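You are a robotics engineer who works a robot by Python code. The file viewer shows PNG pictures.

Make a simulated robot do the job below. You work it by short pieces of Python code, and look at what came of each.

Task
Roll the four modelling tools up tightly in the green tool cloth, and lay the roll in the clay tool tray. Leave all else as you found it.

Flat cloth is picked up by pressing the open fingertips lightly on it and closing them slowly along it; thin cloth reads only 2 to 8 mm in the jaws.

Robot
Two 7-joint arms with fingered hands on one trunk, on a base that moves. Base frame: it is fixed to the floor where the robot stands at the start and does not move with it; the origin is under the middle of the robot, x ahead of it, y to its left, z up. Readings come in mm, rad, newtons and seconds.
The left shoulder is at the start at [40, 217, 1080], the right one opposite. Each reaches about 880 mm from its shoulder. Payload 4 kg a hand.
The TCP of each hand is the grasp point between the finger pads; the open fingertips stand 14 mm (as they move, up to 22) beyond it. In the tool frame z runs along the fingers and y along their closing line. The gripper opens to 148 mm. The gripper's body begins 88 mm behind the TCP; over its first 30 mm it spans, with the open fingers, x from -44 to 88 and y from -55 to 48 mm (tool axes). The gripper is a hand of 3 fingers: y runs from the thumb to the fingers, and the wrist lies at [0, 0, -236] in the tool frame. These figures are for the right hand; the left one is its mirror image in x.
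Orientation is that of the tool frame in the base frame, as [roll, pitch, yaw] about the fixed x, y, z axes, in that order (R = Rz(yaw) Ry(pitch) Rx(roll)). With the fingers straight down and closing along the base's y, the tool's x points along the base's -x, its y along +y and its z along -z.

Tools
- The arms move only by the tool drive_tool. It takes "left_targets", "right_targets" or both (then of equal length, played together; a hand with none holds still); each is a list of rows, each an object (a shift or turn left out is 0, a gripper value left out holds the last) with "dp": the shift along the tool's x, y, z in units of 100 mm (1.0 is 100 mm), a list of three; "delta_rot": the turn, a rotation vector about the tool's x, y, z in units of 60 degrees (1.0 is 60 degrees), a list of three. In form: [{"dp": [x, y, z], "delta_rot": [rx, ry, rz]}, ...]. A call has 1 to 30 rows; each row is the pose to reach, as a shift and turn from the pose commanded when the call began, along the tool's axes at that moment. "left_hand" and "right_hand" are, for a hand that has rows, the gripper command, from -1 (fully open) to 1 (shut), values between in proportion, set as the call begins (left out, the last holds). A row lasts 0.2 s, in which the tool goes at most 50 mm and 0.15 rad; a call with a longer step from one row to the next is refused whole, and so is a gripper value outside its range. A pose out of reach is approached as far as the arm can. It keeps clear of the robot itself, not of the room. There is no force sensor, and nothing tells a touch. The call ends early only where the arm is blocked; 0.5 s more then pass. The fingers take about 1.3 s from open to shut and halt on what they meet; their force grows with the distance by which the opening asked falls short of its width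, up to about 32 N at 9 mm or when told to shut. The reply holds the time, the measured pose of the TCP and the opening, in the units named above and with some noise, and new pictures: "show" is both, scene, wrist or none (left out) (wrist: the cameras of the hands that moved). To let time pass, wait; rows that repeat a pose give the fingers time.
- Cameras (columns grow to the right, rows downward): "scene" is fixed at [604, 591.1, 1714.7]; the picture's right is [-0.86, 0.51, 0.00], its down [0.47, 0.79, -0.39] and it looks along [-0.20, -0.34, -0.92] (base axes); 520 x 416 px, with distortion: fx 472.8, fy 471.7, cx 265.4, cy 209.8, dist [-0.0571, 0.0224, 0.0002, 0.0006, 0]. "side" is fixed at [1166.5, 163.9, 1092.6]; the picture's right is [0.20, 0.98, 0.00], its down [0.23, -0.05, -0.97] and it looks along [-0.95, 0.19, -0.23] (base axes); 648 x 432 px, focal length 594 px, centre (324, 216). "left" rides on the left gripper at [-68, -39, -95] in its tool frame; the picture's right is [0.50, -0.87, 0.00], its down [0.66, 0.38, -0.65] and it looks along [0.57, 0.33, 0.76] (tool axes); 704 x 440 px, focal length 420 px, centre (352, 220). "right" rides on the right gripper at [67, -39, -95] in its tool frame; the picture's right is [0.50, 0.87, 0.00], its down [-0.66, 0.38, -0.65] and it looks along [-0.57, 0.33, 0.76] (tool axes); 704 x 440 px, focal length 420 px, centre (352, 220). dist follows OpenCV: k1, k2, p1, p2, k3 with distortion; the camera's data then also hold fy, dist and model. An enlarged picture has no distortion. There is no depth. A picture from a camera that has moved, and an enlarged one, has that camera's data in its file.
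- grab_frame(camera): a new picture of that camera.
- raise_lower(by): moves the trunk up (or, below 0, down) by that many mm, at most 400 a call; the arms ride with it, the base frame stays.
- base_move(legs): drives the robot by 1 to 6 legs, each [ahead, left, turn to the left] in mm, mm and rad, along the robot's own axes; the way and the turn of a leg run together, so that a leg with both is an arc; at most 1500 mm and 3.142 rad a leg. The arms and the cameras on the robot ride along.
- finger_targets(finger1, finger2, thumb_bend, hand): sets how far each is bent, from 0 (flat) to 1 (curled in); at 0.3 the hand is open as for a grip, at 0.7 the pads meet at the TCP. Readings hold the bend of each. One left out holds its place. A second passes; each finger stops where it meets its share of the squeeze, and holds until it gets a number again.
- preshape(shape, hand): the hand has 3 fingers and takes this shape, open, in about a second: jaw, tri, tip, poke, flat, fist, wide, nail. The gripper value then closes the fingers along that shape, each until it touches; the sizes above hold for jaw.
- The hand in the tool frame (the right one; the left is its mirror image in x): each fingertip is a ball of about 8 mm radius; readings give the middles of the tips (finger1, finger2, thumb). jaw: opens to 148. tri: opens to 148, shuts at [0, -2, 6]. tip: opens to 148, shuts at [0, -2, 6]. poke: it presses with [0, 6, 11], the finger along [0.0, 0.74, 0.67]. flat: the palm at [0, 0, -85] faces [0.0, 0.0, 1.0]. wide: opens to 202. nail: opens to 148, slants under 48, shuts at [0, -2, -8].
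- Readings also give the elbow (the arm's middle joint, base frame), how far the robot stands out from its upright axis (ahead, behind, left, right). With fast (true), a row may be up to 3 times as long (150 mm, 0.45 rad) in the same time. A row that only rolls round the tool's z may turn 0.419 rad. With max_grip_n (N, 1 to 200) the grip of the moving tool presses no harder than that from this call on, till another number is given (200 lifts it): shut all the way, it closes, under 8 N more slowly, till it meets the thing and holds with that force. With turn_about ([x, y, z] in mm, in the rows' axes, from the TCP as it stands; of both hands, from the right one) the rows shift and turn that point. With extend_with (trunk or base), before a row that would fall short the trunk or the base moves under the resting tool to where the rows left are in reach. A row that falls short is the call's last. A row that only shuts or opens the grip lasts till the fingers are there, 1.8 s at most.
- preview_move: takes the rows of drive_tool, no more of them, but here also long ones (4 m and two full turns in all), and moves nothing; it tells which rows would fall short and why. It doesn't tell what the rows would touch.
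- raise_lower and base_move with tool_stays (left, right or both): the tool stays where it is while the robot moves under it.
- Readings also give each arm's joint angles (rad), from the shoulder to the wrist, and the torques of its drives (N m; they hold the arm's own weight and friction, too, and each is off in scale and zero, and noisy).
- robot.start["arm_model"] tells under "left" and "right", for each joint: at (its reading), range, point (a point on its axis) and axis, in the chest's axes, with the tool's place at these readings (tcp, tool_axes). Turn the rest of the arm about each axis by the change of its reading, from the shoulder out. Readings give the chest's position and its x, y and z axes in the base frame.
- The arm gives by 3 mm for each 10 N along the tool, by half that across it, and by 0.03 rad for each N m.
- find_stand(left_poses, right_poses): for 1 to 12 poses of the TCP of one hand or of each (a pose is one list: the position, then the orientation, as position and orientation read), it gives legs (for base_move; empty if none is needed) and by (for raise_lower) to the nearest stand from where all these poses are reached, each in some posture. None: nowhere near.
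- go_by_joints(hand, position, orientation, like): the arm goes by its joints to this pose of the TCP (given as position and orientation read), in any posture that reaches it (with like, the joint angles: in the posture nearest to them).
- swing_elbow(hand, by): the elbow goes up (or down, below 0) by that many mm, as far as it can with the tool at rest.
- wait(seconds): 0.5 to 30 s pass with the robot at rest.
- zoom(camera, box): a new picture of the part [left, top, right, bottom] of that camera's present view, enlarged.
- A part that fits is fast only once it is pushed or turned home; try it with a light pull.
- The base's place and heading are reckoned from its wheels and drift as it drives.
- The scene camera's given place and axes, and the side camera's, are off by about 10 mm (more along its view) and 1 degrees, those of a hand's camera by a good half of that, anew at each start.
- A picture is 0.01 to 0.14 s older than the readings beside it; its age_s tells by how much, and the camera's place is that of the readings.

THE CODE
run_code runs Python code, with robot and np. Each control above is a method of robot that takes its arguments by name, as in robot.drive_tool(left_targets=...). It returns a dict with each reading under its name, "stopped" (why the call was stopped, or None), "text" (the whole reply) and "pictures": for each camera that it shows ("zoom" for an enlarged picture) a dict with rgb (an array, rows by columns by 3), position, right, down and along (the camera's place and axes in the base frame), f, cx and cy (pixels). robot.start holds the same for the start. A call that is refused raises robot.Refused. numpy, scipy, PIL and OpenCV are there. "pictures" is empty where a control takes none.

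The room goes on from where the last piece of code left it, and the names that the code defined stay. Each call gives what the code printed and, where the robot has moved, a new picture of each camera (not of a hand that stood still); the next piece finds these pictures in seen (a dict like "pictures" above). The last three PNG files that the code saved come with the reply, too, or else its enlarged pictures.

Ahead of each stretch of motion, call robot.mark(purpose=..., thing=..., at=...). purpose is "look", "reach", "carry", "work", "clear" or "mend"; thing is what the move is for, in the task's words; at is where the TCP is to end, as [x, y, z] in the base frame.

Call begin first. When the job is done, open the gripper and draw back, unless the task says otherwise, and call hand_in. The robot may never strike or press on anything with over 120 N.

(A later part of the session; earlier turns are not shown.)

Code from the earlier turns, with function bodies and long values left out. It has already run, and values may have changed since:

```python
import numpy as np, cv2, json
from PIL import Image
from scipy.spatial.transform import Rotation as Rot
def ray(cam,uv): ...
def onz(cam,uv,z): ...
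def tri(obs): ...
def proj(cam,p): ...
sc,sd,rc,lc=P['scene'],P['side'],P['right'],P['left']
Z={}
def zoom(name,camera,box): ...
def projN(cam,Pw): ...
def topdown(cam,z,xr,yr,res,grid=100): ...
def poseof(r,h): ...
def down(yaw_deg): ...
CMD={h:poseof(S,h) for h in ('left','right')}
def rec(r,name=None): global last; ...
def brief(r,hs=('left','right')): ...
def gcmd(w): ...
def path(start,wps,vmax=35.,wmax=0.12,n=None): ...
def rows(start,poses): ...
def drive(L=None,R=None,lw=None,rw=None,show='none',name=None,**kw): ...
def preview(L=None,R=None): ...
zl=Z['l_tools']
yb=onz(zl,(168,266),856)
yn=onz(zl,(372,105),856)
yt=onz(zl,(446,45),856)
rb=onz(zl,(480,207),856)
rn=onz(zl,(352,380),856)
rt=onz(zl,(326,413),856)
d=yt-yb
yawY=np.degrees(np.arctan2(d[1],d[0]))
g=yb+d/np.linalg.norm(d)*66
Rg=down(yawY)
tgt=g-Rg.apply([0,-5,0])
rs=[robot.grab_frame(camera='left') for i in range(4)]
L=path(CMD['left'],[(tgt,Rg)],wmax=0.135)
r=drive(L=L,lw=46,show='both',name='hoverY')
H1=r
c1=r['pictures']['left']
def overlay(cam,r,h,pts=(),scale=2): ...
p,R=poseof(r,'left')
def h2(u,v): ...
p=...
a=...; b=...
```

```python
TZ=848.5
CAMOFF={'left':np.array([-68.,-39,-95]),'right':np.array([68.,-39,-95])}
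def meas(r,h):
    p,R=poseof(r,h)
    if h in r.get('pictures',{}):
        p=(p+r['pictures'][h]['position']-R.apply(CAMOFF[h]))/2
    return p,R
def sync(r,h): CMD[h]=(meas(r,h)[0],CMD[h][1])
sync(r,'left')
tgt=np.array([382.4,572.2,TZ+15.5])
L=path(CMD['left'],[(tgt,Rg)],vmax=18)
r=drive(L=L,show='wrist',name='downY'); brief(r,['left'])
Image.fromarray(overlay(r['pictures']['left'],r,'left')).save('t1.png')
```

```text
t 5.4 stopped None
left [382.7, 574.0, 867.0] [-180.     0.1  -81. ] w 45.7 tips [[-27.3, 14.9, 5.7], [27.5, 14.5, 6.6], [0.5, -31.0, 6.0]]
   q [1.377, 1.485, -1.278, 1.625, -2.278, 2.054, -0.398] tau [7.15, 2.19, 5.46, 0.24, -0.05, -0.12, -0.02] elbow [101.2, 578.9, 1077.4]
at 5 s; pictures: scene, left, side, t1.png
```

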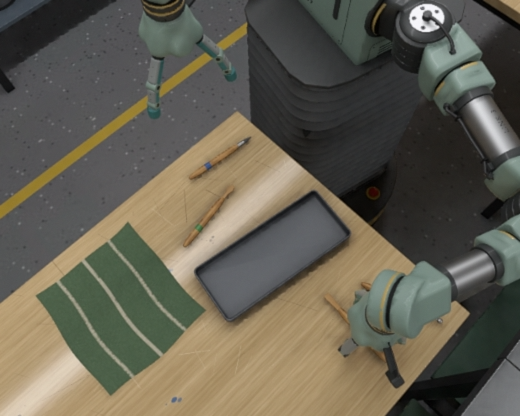

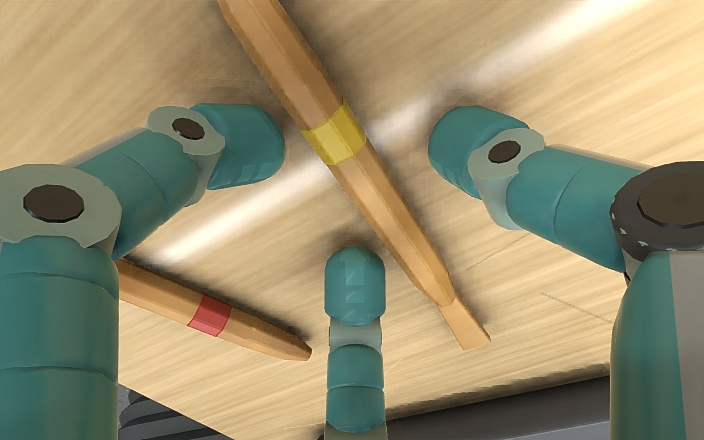

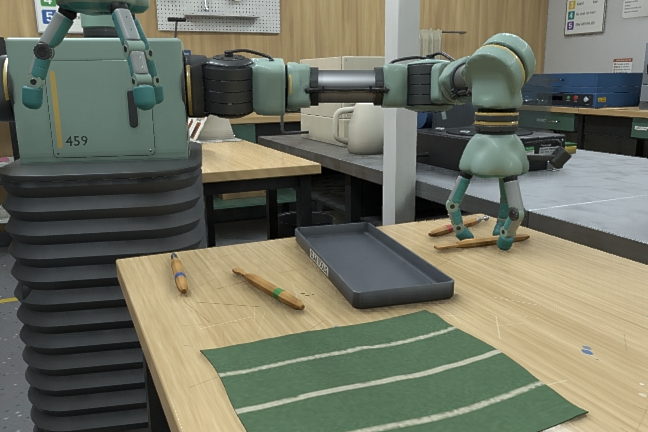

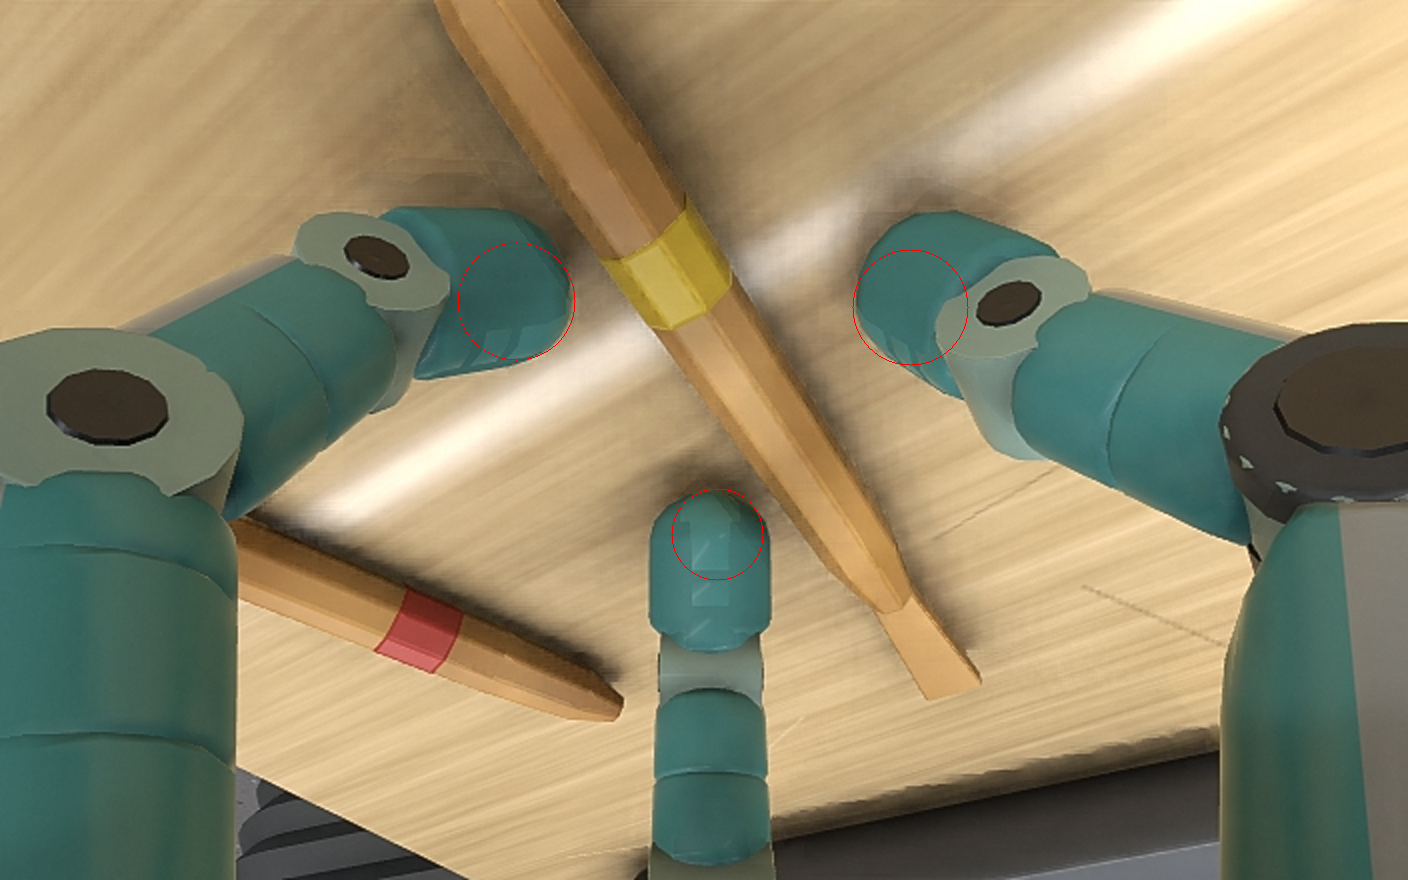

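```python
H2=r; c2=r['pictures']['left']; print(c2['position'],meas(r,'left')[0],r['chest position'],r['chest axes'],H1['chest position'],H1['chest axes'])
p,R=poseof(r,'left'); print(c2['position']-R.apply(CAMOFF['left']))
for k,a,b,c in [('blade1',(777,63),(938,505),(982,684)),('blade2',(801,97),(896,521),(928,699)),('yband',(496,315),(686,121),(668,266)),('rband',(759,405),(481,453),(419,630)),('rbutt',(834,302),(640,533),(619,709))]:
    p,e=tri([(lc,h2(*a)),(c1,h2(*b)),(c2,h2(*c))]); p2,e2=tri([(c1,h2(*b)),(c2,h2(*c))]); print(k,p,np.round(e,2),p2,np.round(e2,2))
print(tri([(lc,h2(660,131)),(c2,h2(1085,587))]))
```

```text
[409.  645.5 959.9] [381.9 573.2 865.9] [3.0, 2.8, 1078.1] [[1.0, 0.0, -0.0036], [0.0, 1.0, -0.0025], [0.0036, 0.0025, 1.0]] [3.0, 2.9, 1078.0] [[1.0, 0.0, -0.0037], [0.0, 1.0, -0.0026], [0.0037, 0.0026, 1.0]]
[381.1 572.4 864.7]
blade1 [408.3 479.5 857.5] [0.3 1.1 1. ] [408.2 488.  863.9] [0.2 0.2]
blade2 [396.8 477.8 857.5] [0.5 0.9 1. ] [397.1 485.4 863.3] [0.1 0.1]
yband [384.  594.9 857.5] [0.1 0.6 0.5] [385.1 597.2 863. ] [0.3 0.3]
rband [307.  537.7 857.3] [0.3 0.8 0.8] [310.7 541.9 862.1] [0.2 0.2]
rbutt [331.8 497.  856.7] [0.7 0.9 1.1] [334.7 503.2 862. ] [0.3 0.3]
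(array([421.1, 515.3, 870. ]), [8.780717293805685, 8.780717293805626])
at 5 s; pictures: none, as the robot has not moved
```

```python
r=drive(L=[CMD['left']],lw=0,max_grip_n=8,show='wrist',name='closeY'); brief(r,['left']); G1=r
print(r['pictures']['left']['position']-poseof(r,'left')[1].apply(CAMOFF['left']))
p,R=CMD['left']
robot.mark(purpose='carry',thing='yellow modelling tool',at=[735.,357.,866.])
L=path(CMD['left'],[(p+[0,0,22],R),(p+[15,-10,75],Rot.from_euler('z',-8,degrees=True)*R)],vmax=20)
r=drive(L=L,show='wrist',name='liftY'); brief(r,['left'])
Image.fromarray(overlay(G1['pictures']['left'],G1,'left')).save('t1.png')
```

```text
t 7.0 stopped None
left [382.1, 572.3, 865.6] [-180.     0.1  -81.1] w 15.9 tips [[-13.9, 9.0, 5.6], [11.5, 7.1, 6.4], [-0.2, -18.9, 6.1]]
   q [1.377, 1.484, -1.278, 1.623, -2.276, 2.054, -0.4] tau [7.06, 3.01, 5.16, -0.21, -0.32, -0.15, -0.08] elbow [97.6, 578.1, 1075.9]
[383.4 572.7 865.7]
t 8.5 stopped None
left [397.7, 562.0, 940.2] [180.   -0.1 -89. ] w 13.9 tips [[-6.8, 6.5, 3.0], [5.6, 6.6, 3.5], [0.1, -14.5, 6.2]]
   q [1.597, 1.401, -1.269, 1.559, -2.503, 2.428, -0.752] tau [9.73, -1.44, 5.33, 0.58, -0.16, 0.11, -0.08] elbow [131.0, 571.3, 1092.5]
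at 9 s; pictures: scene, left, side, t1.png
```

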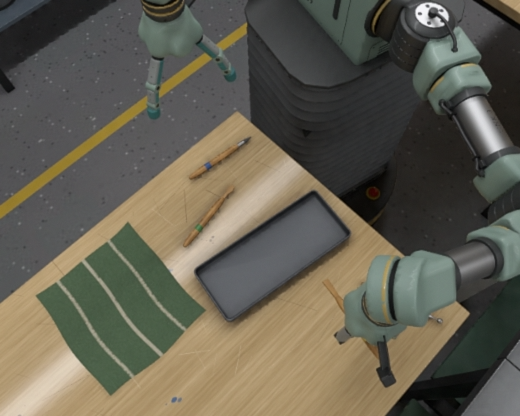

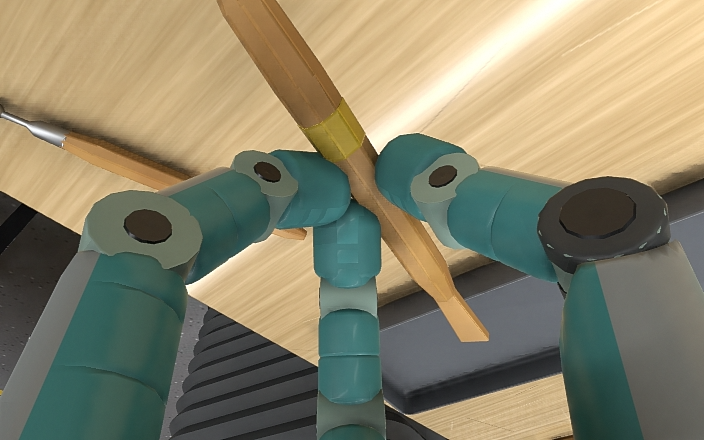

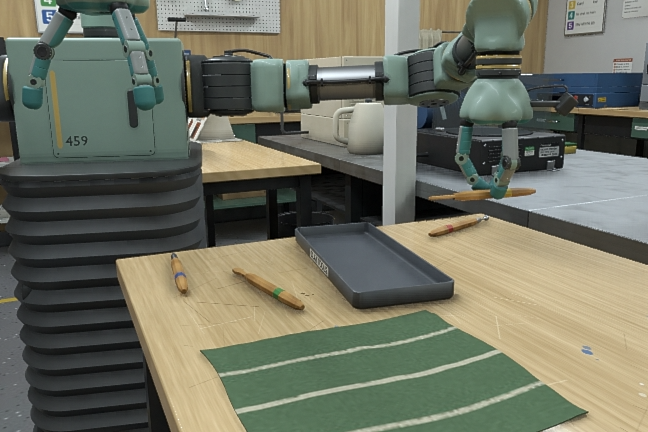

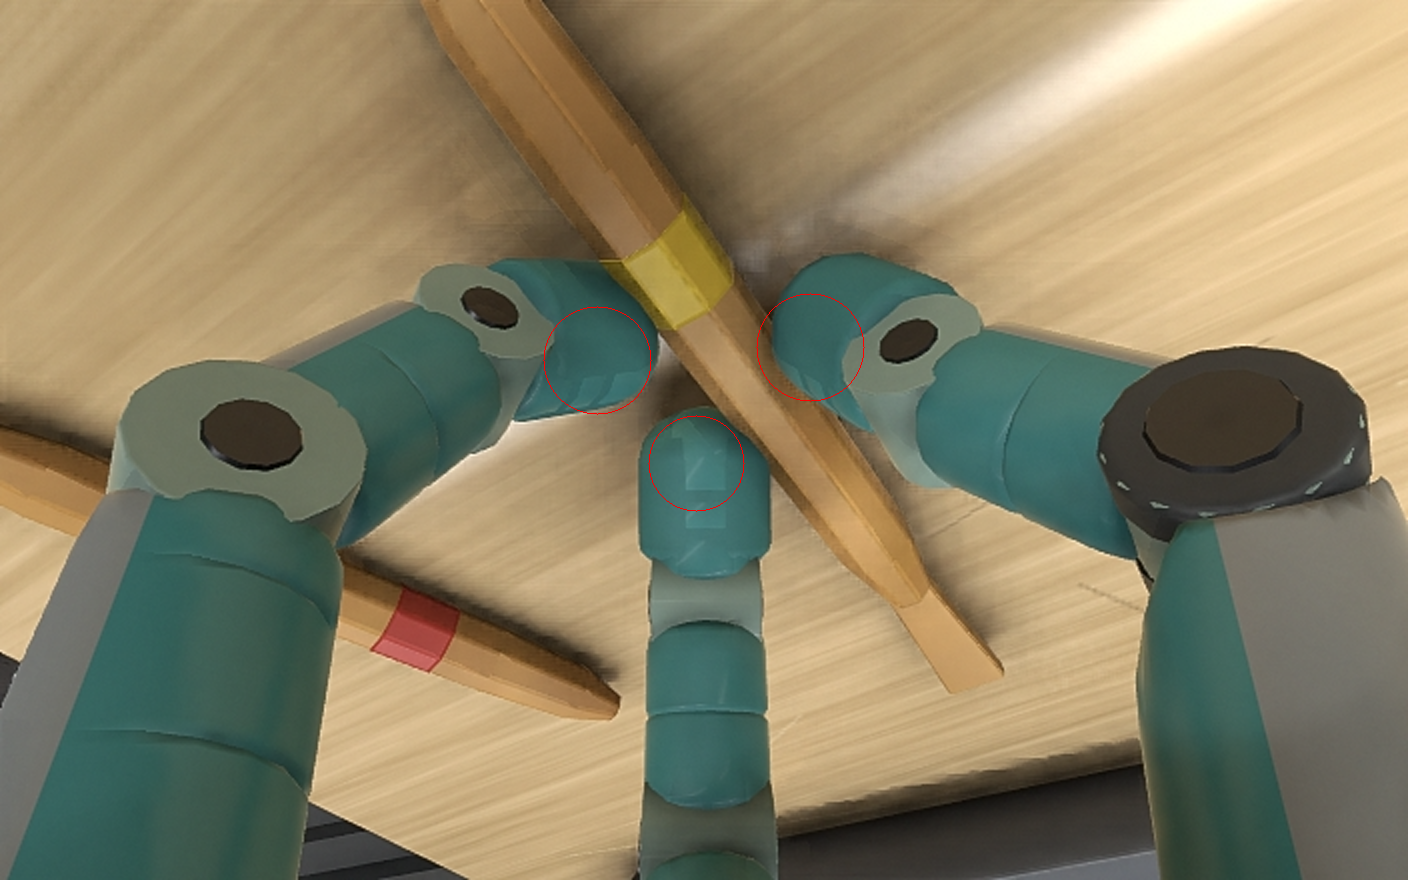

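```python
Y_lift=r
r=rec(robot.base_move(legs=[[31,82,-0.35]]),'base1'); brief(r); print(r['robot x, y, heading'],r['chest position'],r['stands out'])
for h in ('left','right'): CMD[h]=poseof(r,h)
sc1=r['pictures']['scene']
Image.fromarray(topdown(sc1,TZ,(150,1000),(-50,750),1.0)).save('t1.png')
```

```text
t 10.4 stopped None
left [609.4, 468.1, 940.2] [ 179.9   -0.1 -108.6] w 13.9 tips [[-6.8, 6.5, 3.0], [5.6, 6.6, 3.5], [0.1, -14.5, 6.2]]
   q [1.595, 1.401, -1.271, 1.557, -2.503, 2.428, -0.754] tau [9.59, -0.37, 5.49, 0.62, -0.11, 0.13, 0.01] elbow [355.8, 565.4, 1092.0]
right [490.5, -13.0, 1074.0] [-179.9   -0.1  160.3] w 147.7 tips [[71.4, 40.7, 6.0], [-70.9, 41.6, 5.0], [-0.7, -82.5, 6.0]]
   q [2.105, 0.019, -1.585, 1.332, 2.798, -2.082, 0.475] tau [17.89, 3.41, 5.38, -2.33, 0.09, 0.14, 0.12] elbow [312.1, -228.8, 1264.8]
[43.0, 73.0, -0.346] [49.5, 74.1, 1079.1] [531.0, 276.0, 659.0, 276.0]
at 10 s; pictures: scene, right, left, side, t1.png
```

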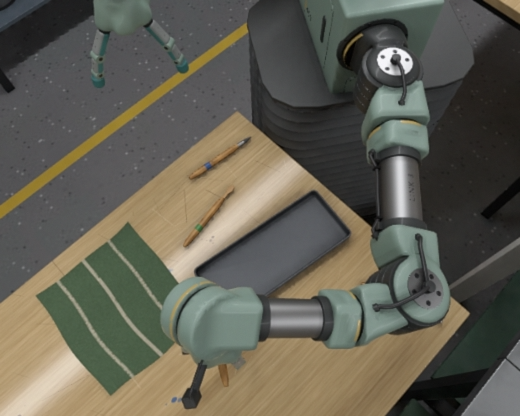

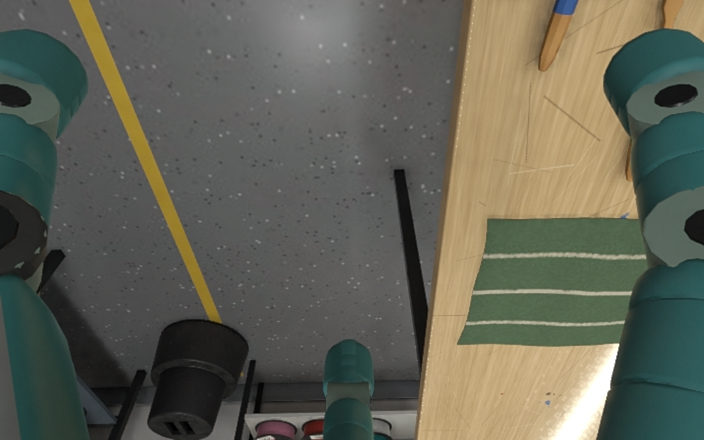

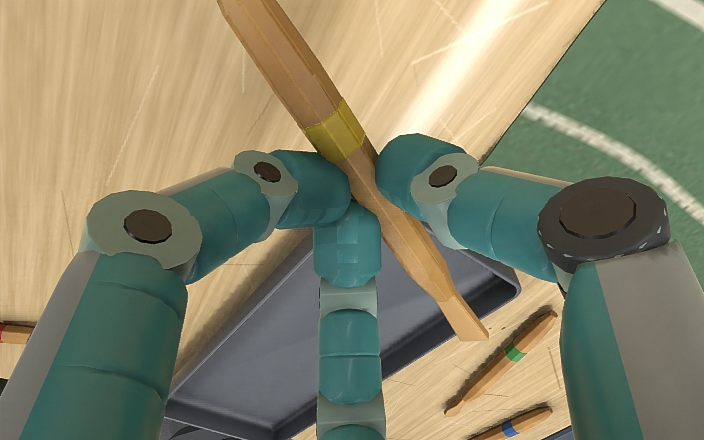

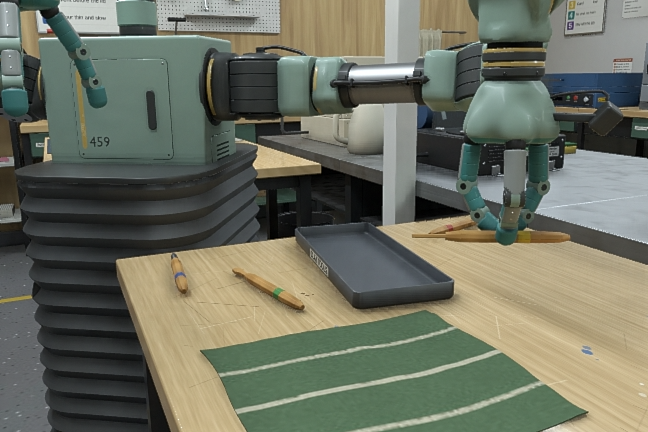

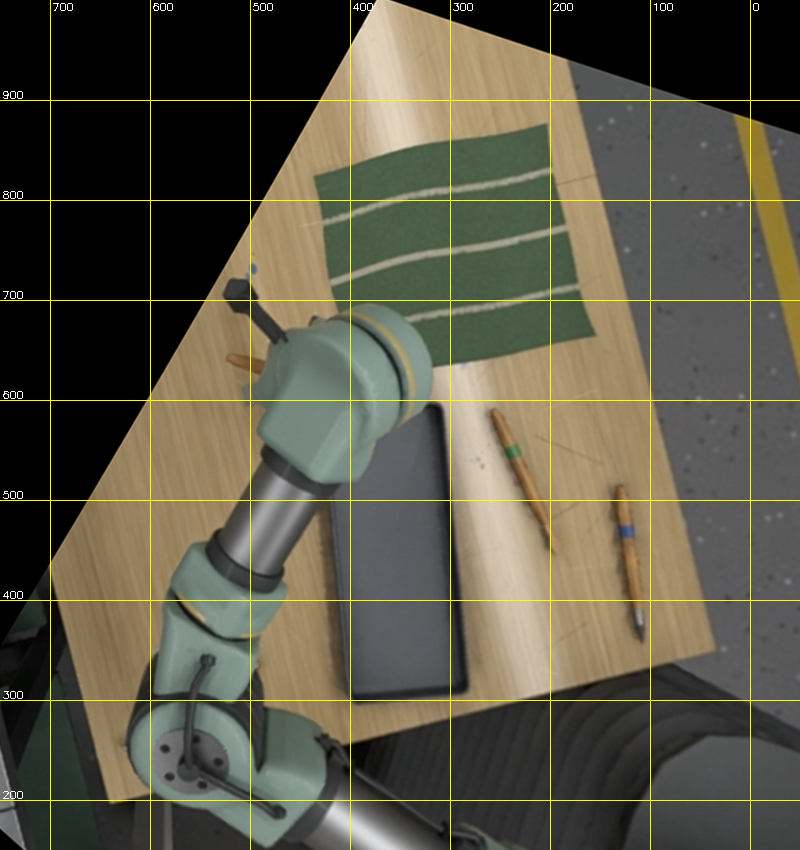

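```python
CL1=seen['left']; CR1=seen['right']
CMD['left']=(np.array([609.4,468.1,940.2]),down(-108.7))
Rp=down(192.4); tgt=np.array([748.3,340.8,TZ+48])
L=path(CMD['left'],[(tgt,Rp)],wmax=0.12); print(len(L)); preview(L=L)
r=drive(L=L,show='both',name='hoverPY'); brief(r,['left']); HP=r
c=r['pictures']['left']
a=topdown(c,TZ+1,(560,900),(130,470),0.5,grid=50); b=topdown(sc,TZ+1,(560,900),(130,470),0.5,grid=50)
Image.fromarray(np.hstack([a,b])).save('t1.png')
```

```text
10
every row is in reach
left fingertips at the last pose, as now bent (base frame): [[754.0, 350.0, 894.0], [741.0, 347.0, 893.0], [752.0, 327.0, 891.0]]
t 13.1 stopped None
left [747.8, 342.1, 896.5] [-179.9   -0.1 -167.5] w 13.9 tips [[-6.8, 6.5, 3.0], [5.6, 6.6, 3.5], [0.1, -14.5, 6.2]]
   q [1.616, 0.895, -1.433, 0.984, -2.382, 2.138, -1.665] tau [17.25, -1.56, 4.23, 0.43, 0.04, 0.15, -0.07] elbow [480.5, 429.6, 1097.2]
at 13 s; pictures: scene, left, side, t1.png
```

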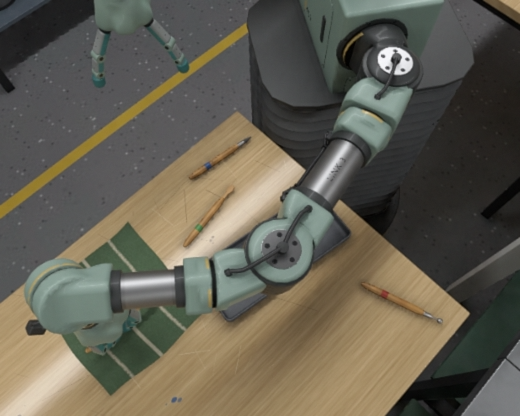

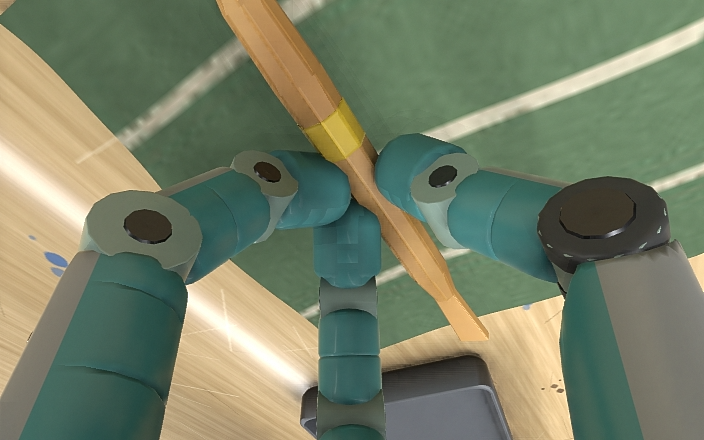

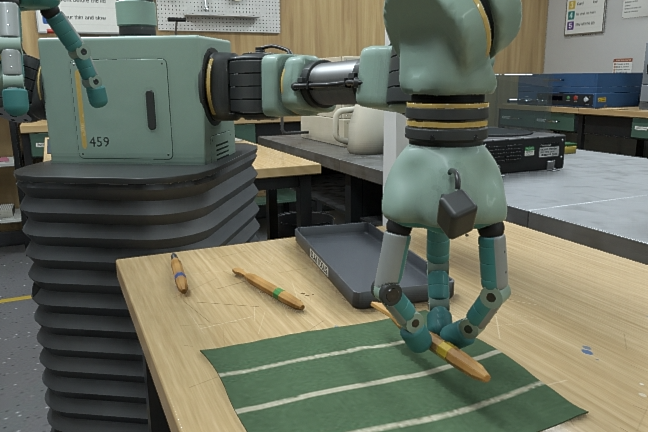

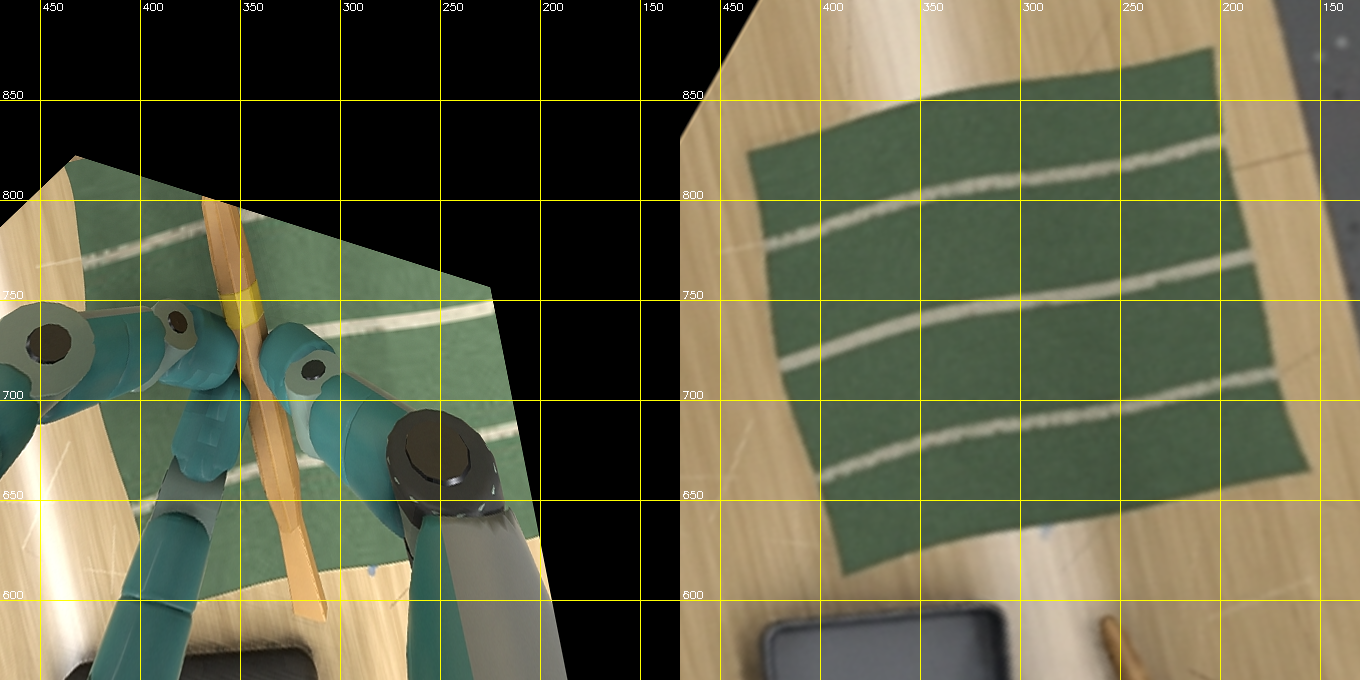

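```python
def up(im,s=2): return cv2.resize(im,None,fx=s,fy=s,interpolation=cv2.INTER_CUBIC)
Image.fromarray(up(HP['pictures']['left']['rgb'])).save('t1.png')
Image.fromarray(up(CL1['rgb'])).save('t2.png')
Image.fromarray(up(Y_lift['pictures']['left']['rgb'])).save('t3.png')
```

```text
at 13 s; pictures: t1.png, t2.png, t3.png
```

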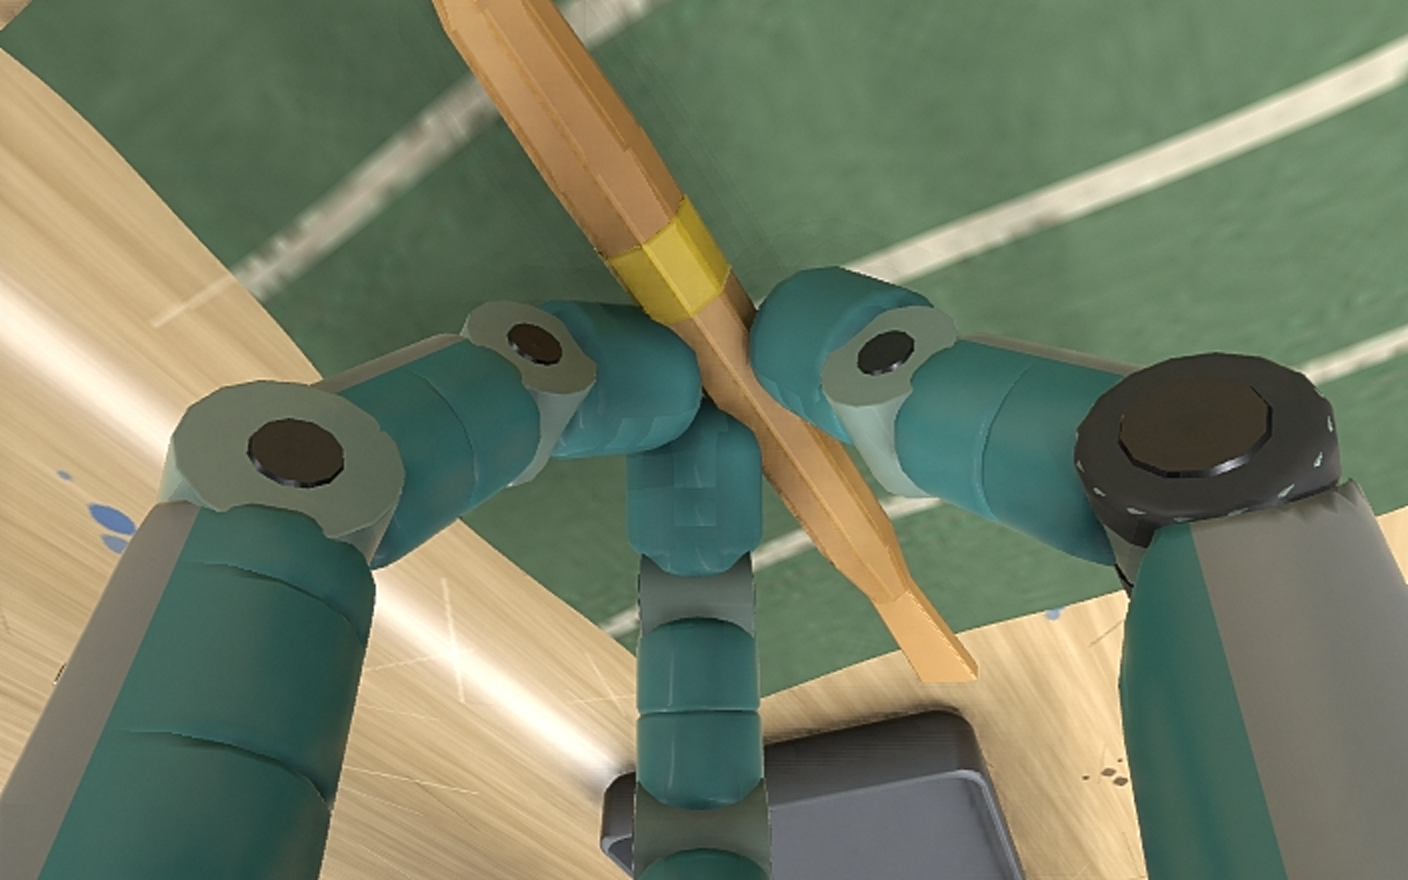

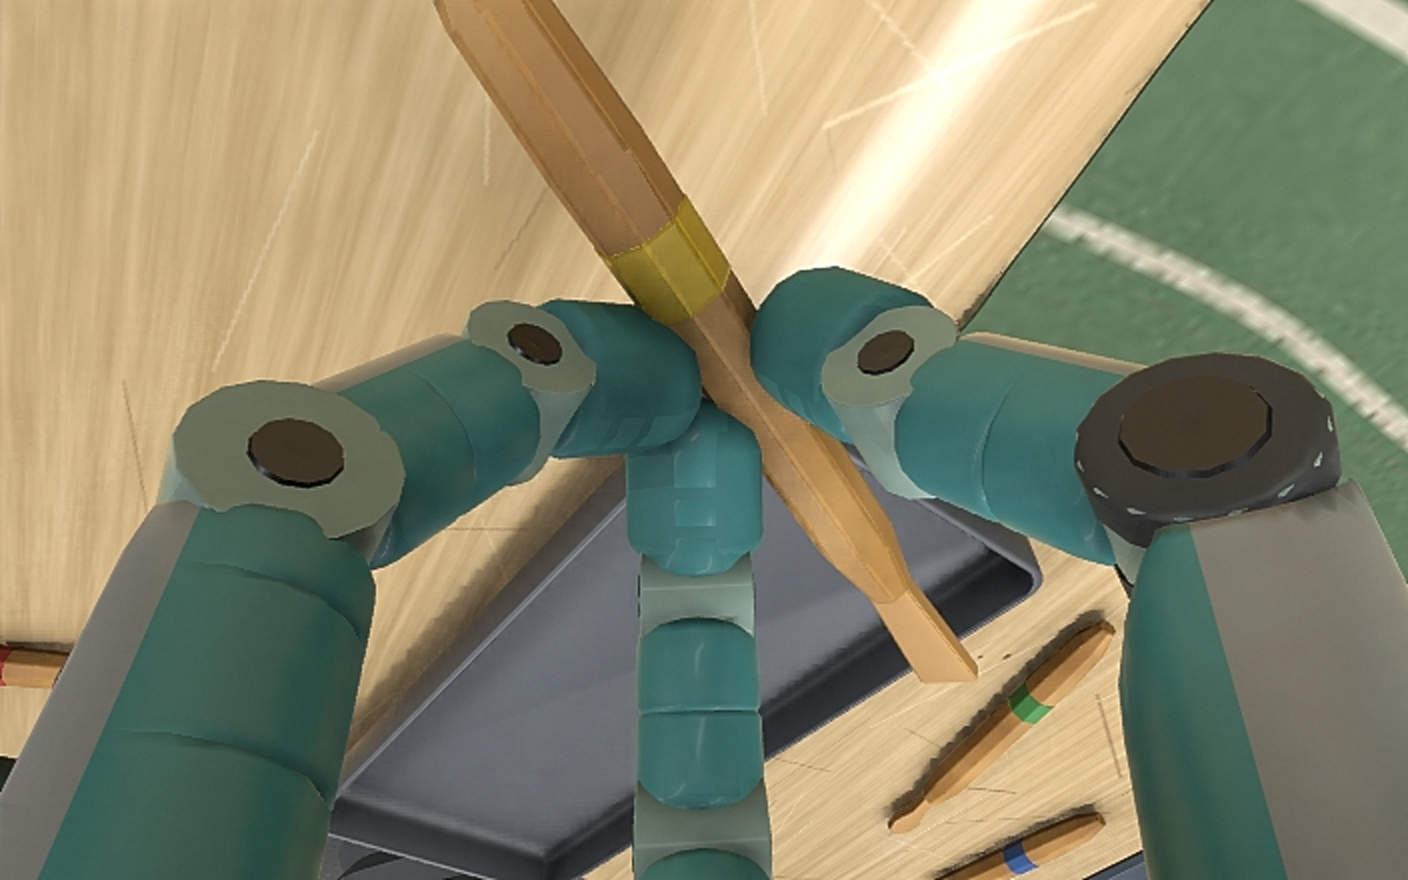

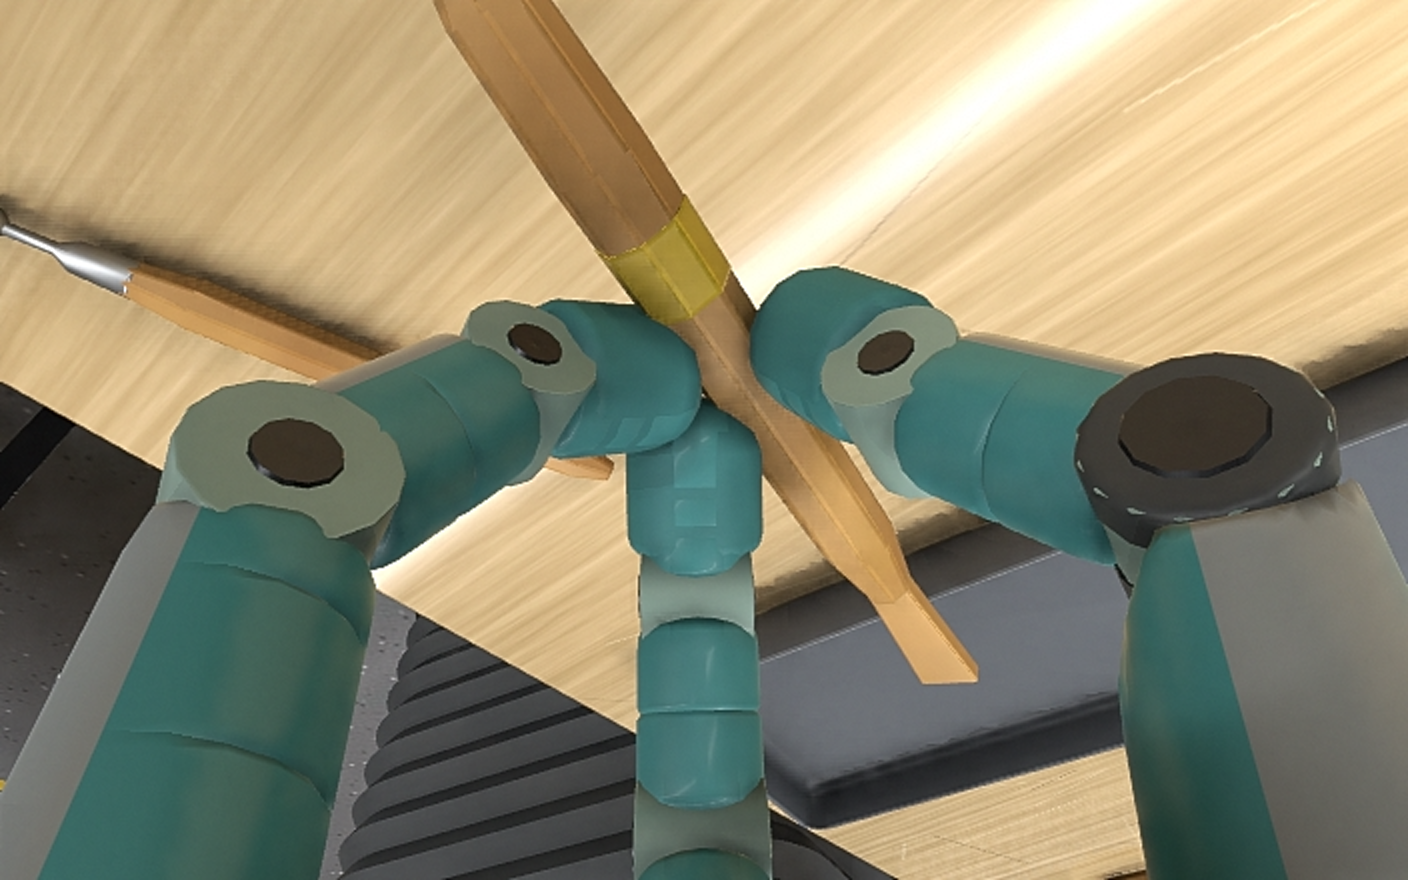

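```python
Image.fromarray(up(H1['pictures']['scene']['rgb'],3)).save('t1.png')
Image.fromarray(up(H1['pictures']['side']['rgb'],2)).save('t2.png')
Image.fromarray(np.vstack([up(rc['rgb'])[:,400:1300],up(CR1['rgb'])[:,508:1408]])).save('t3.png')
```

```text
Traceback (most recent call last):
  File "code16", line 3, in <module>
    Image.fromarray(up(H1['pictures']['side']['rgb'],2)).save('t2.png')
                       ~~~~~~~~~~~~~~^^^^^^^^
KeyError: 'side'
at 13 s; pictures: t1.png
```

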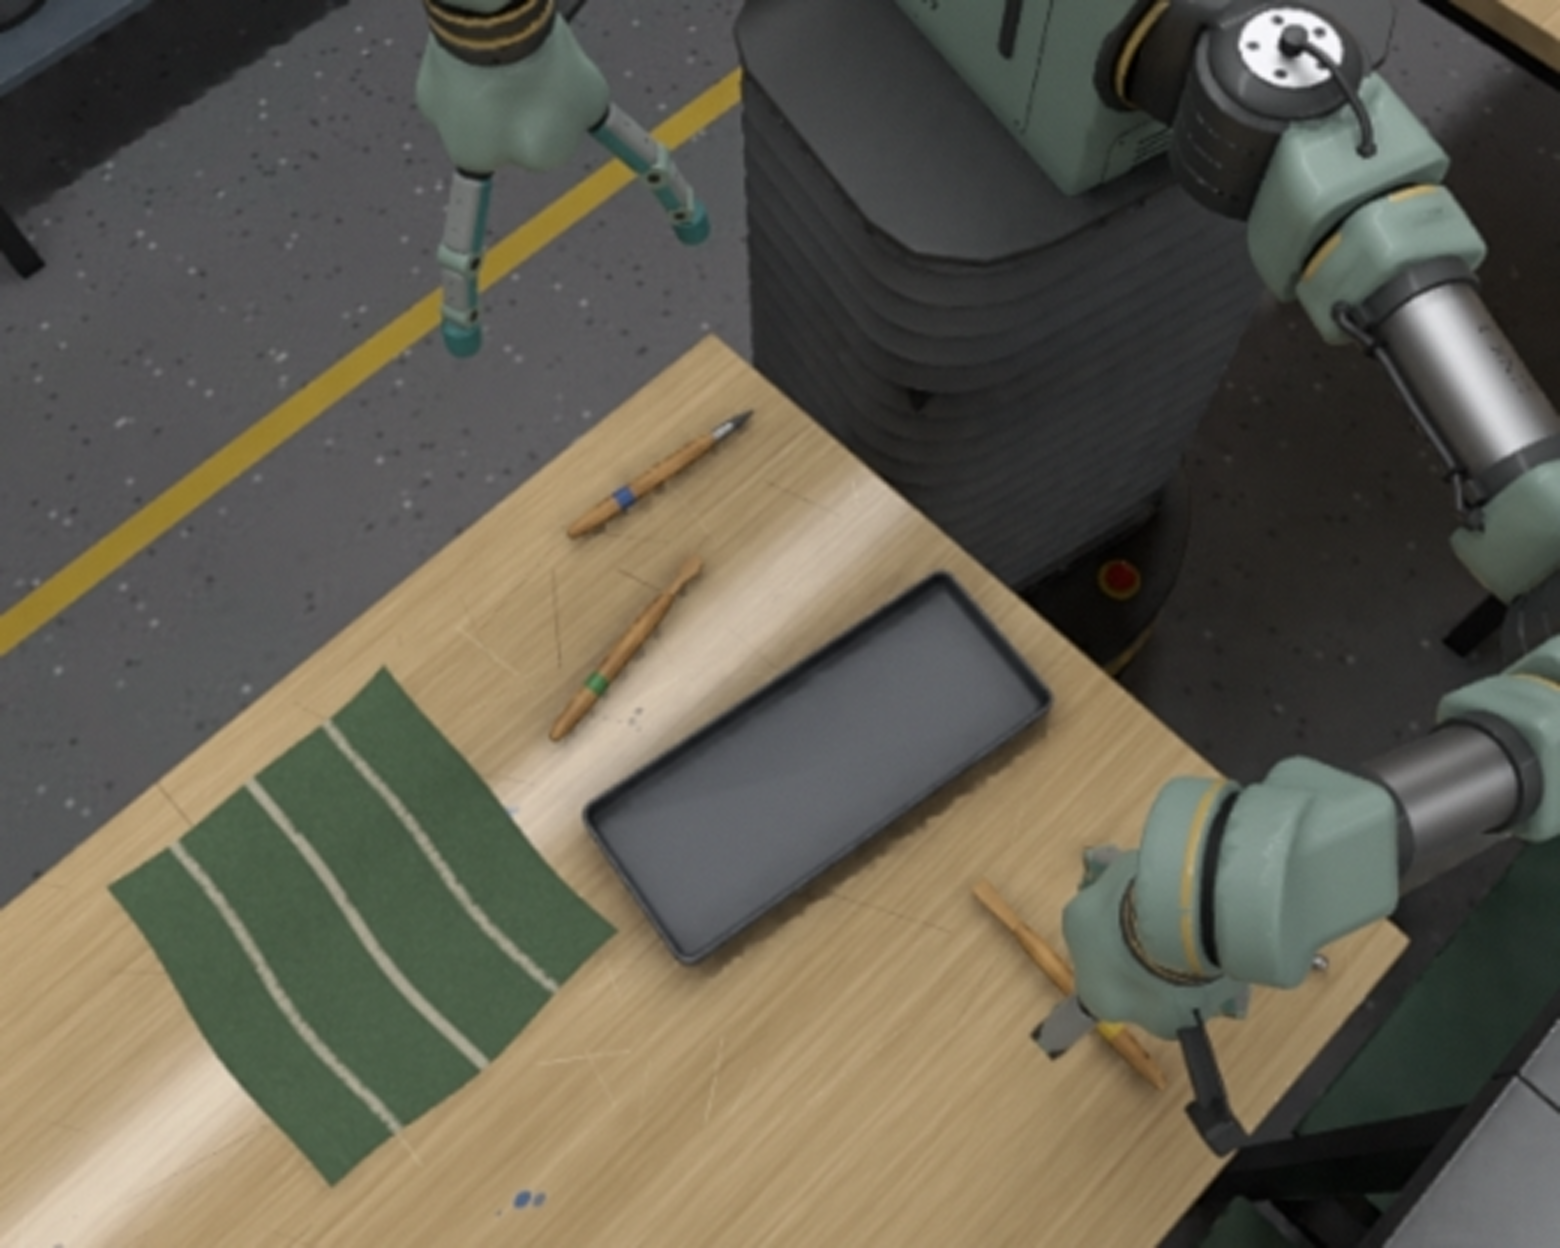

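```python
Image.fromarray(up(sd['rgb'],2)).save('t1.png')
Image.fromarray(up(rc['rgb'])).save('t2.png')
Image.fromarray(up(CR1['rgb'])).save('t3.png')
```

```text
at 13 s; pictures: t1.png, t2.png, t3.png
```

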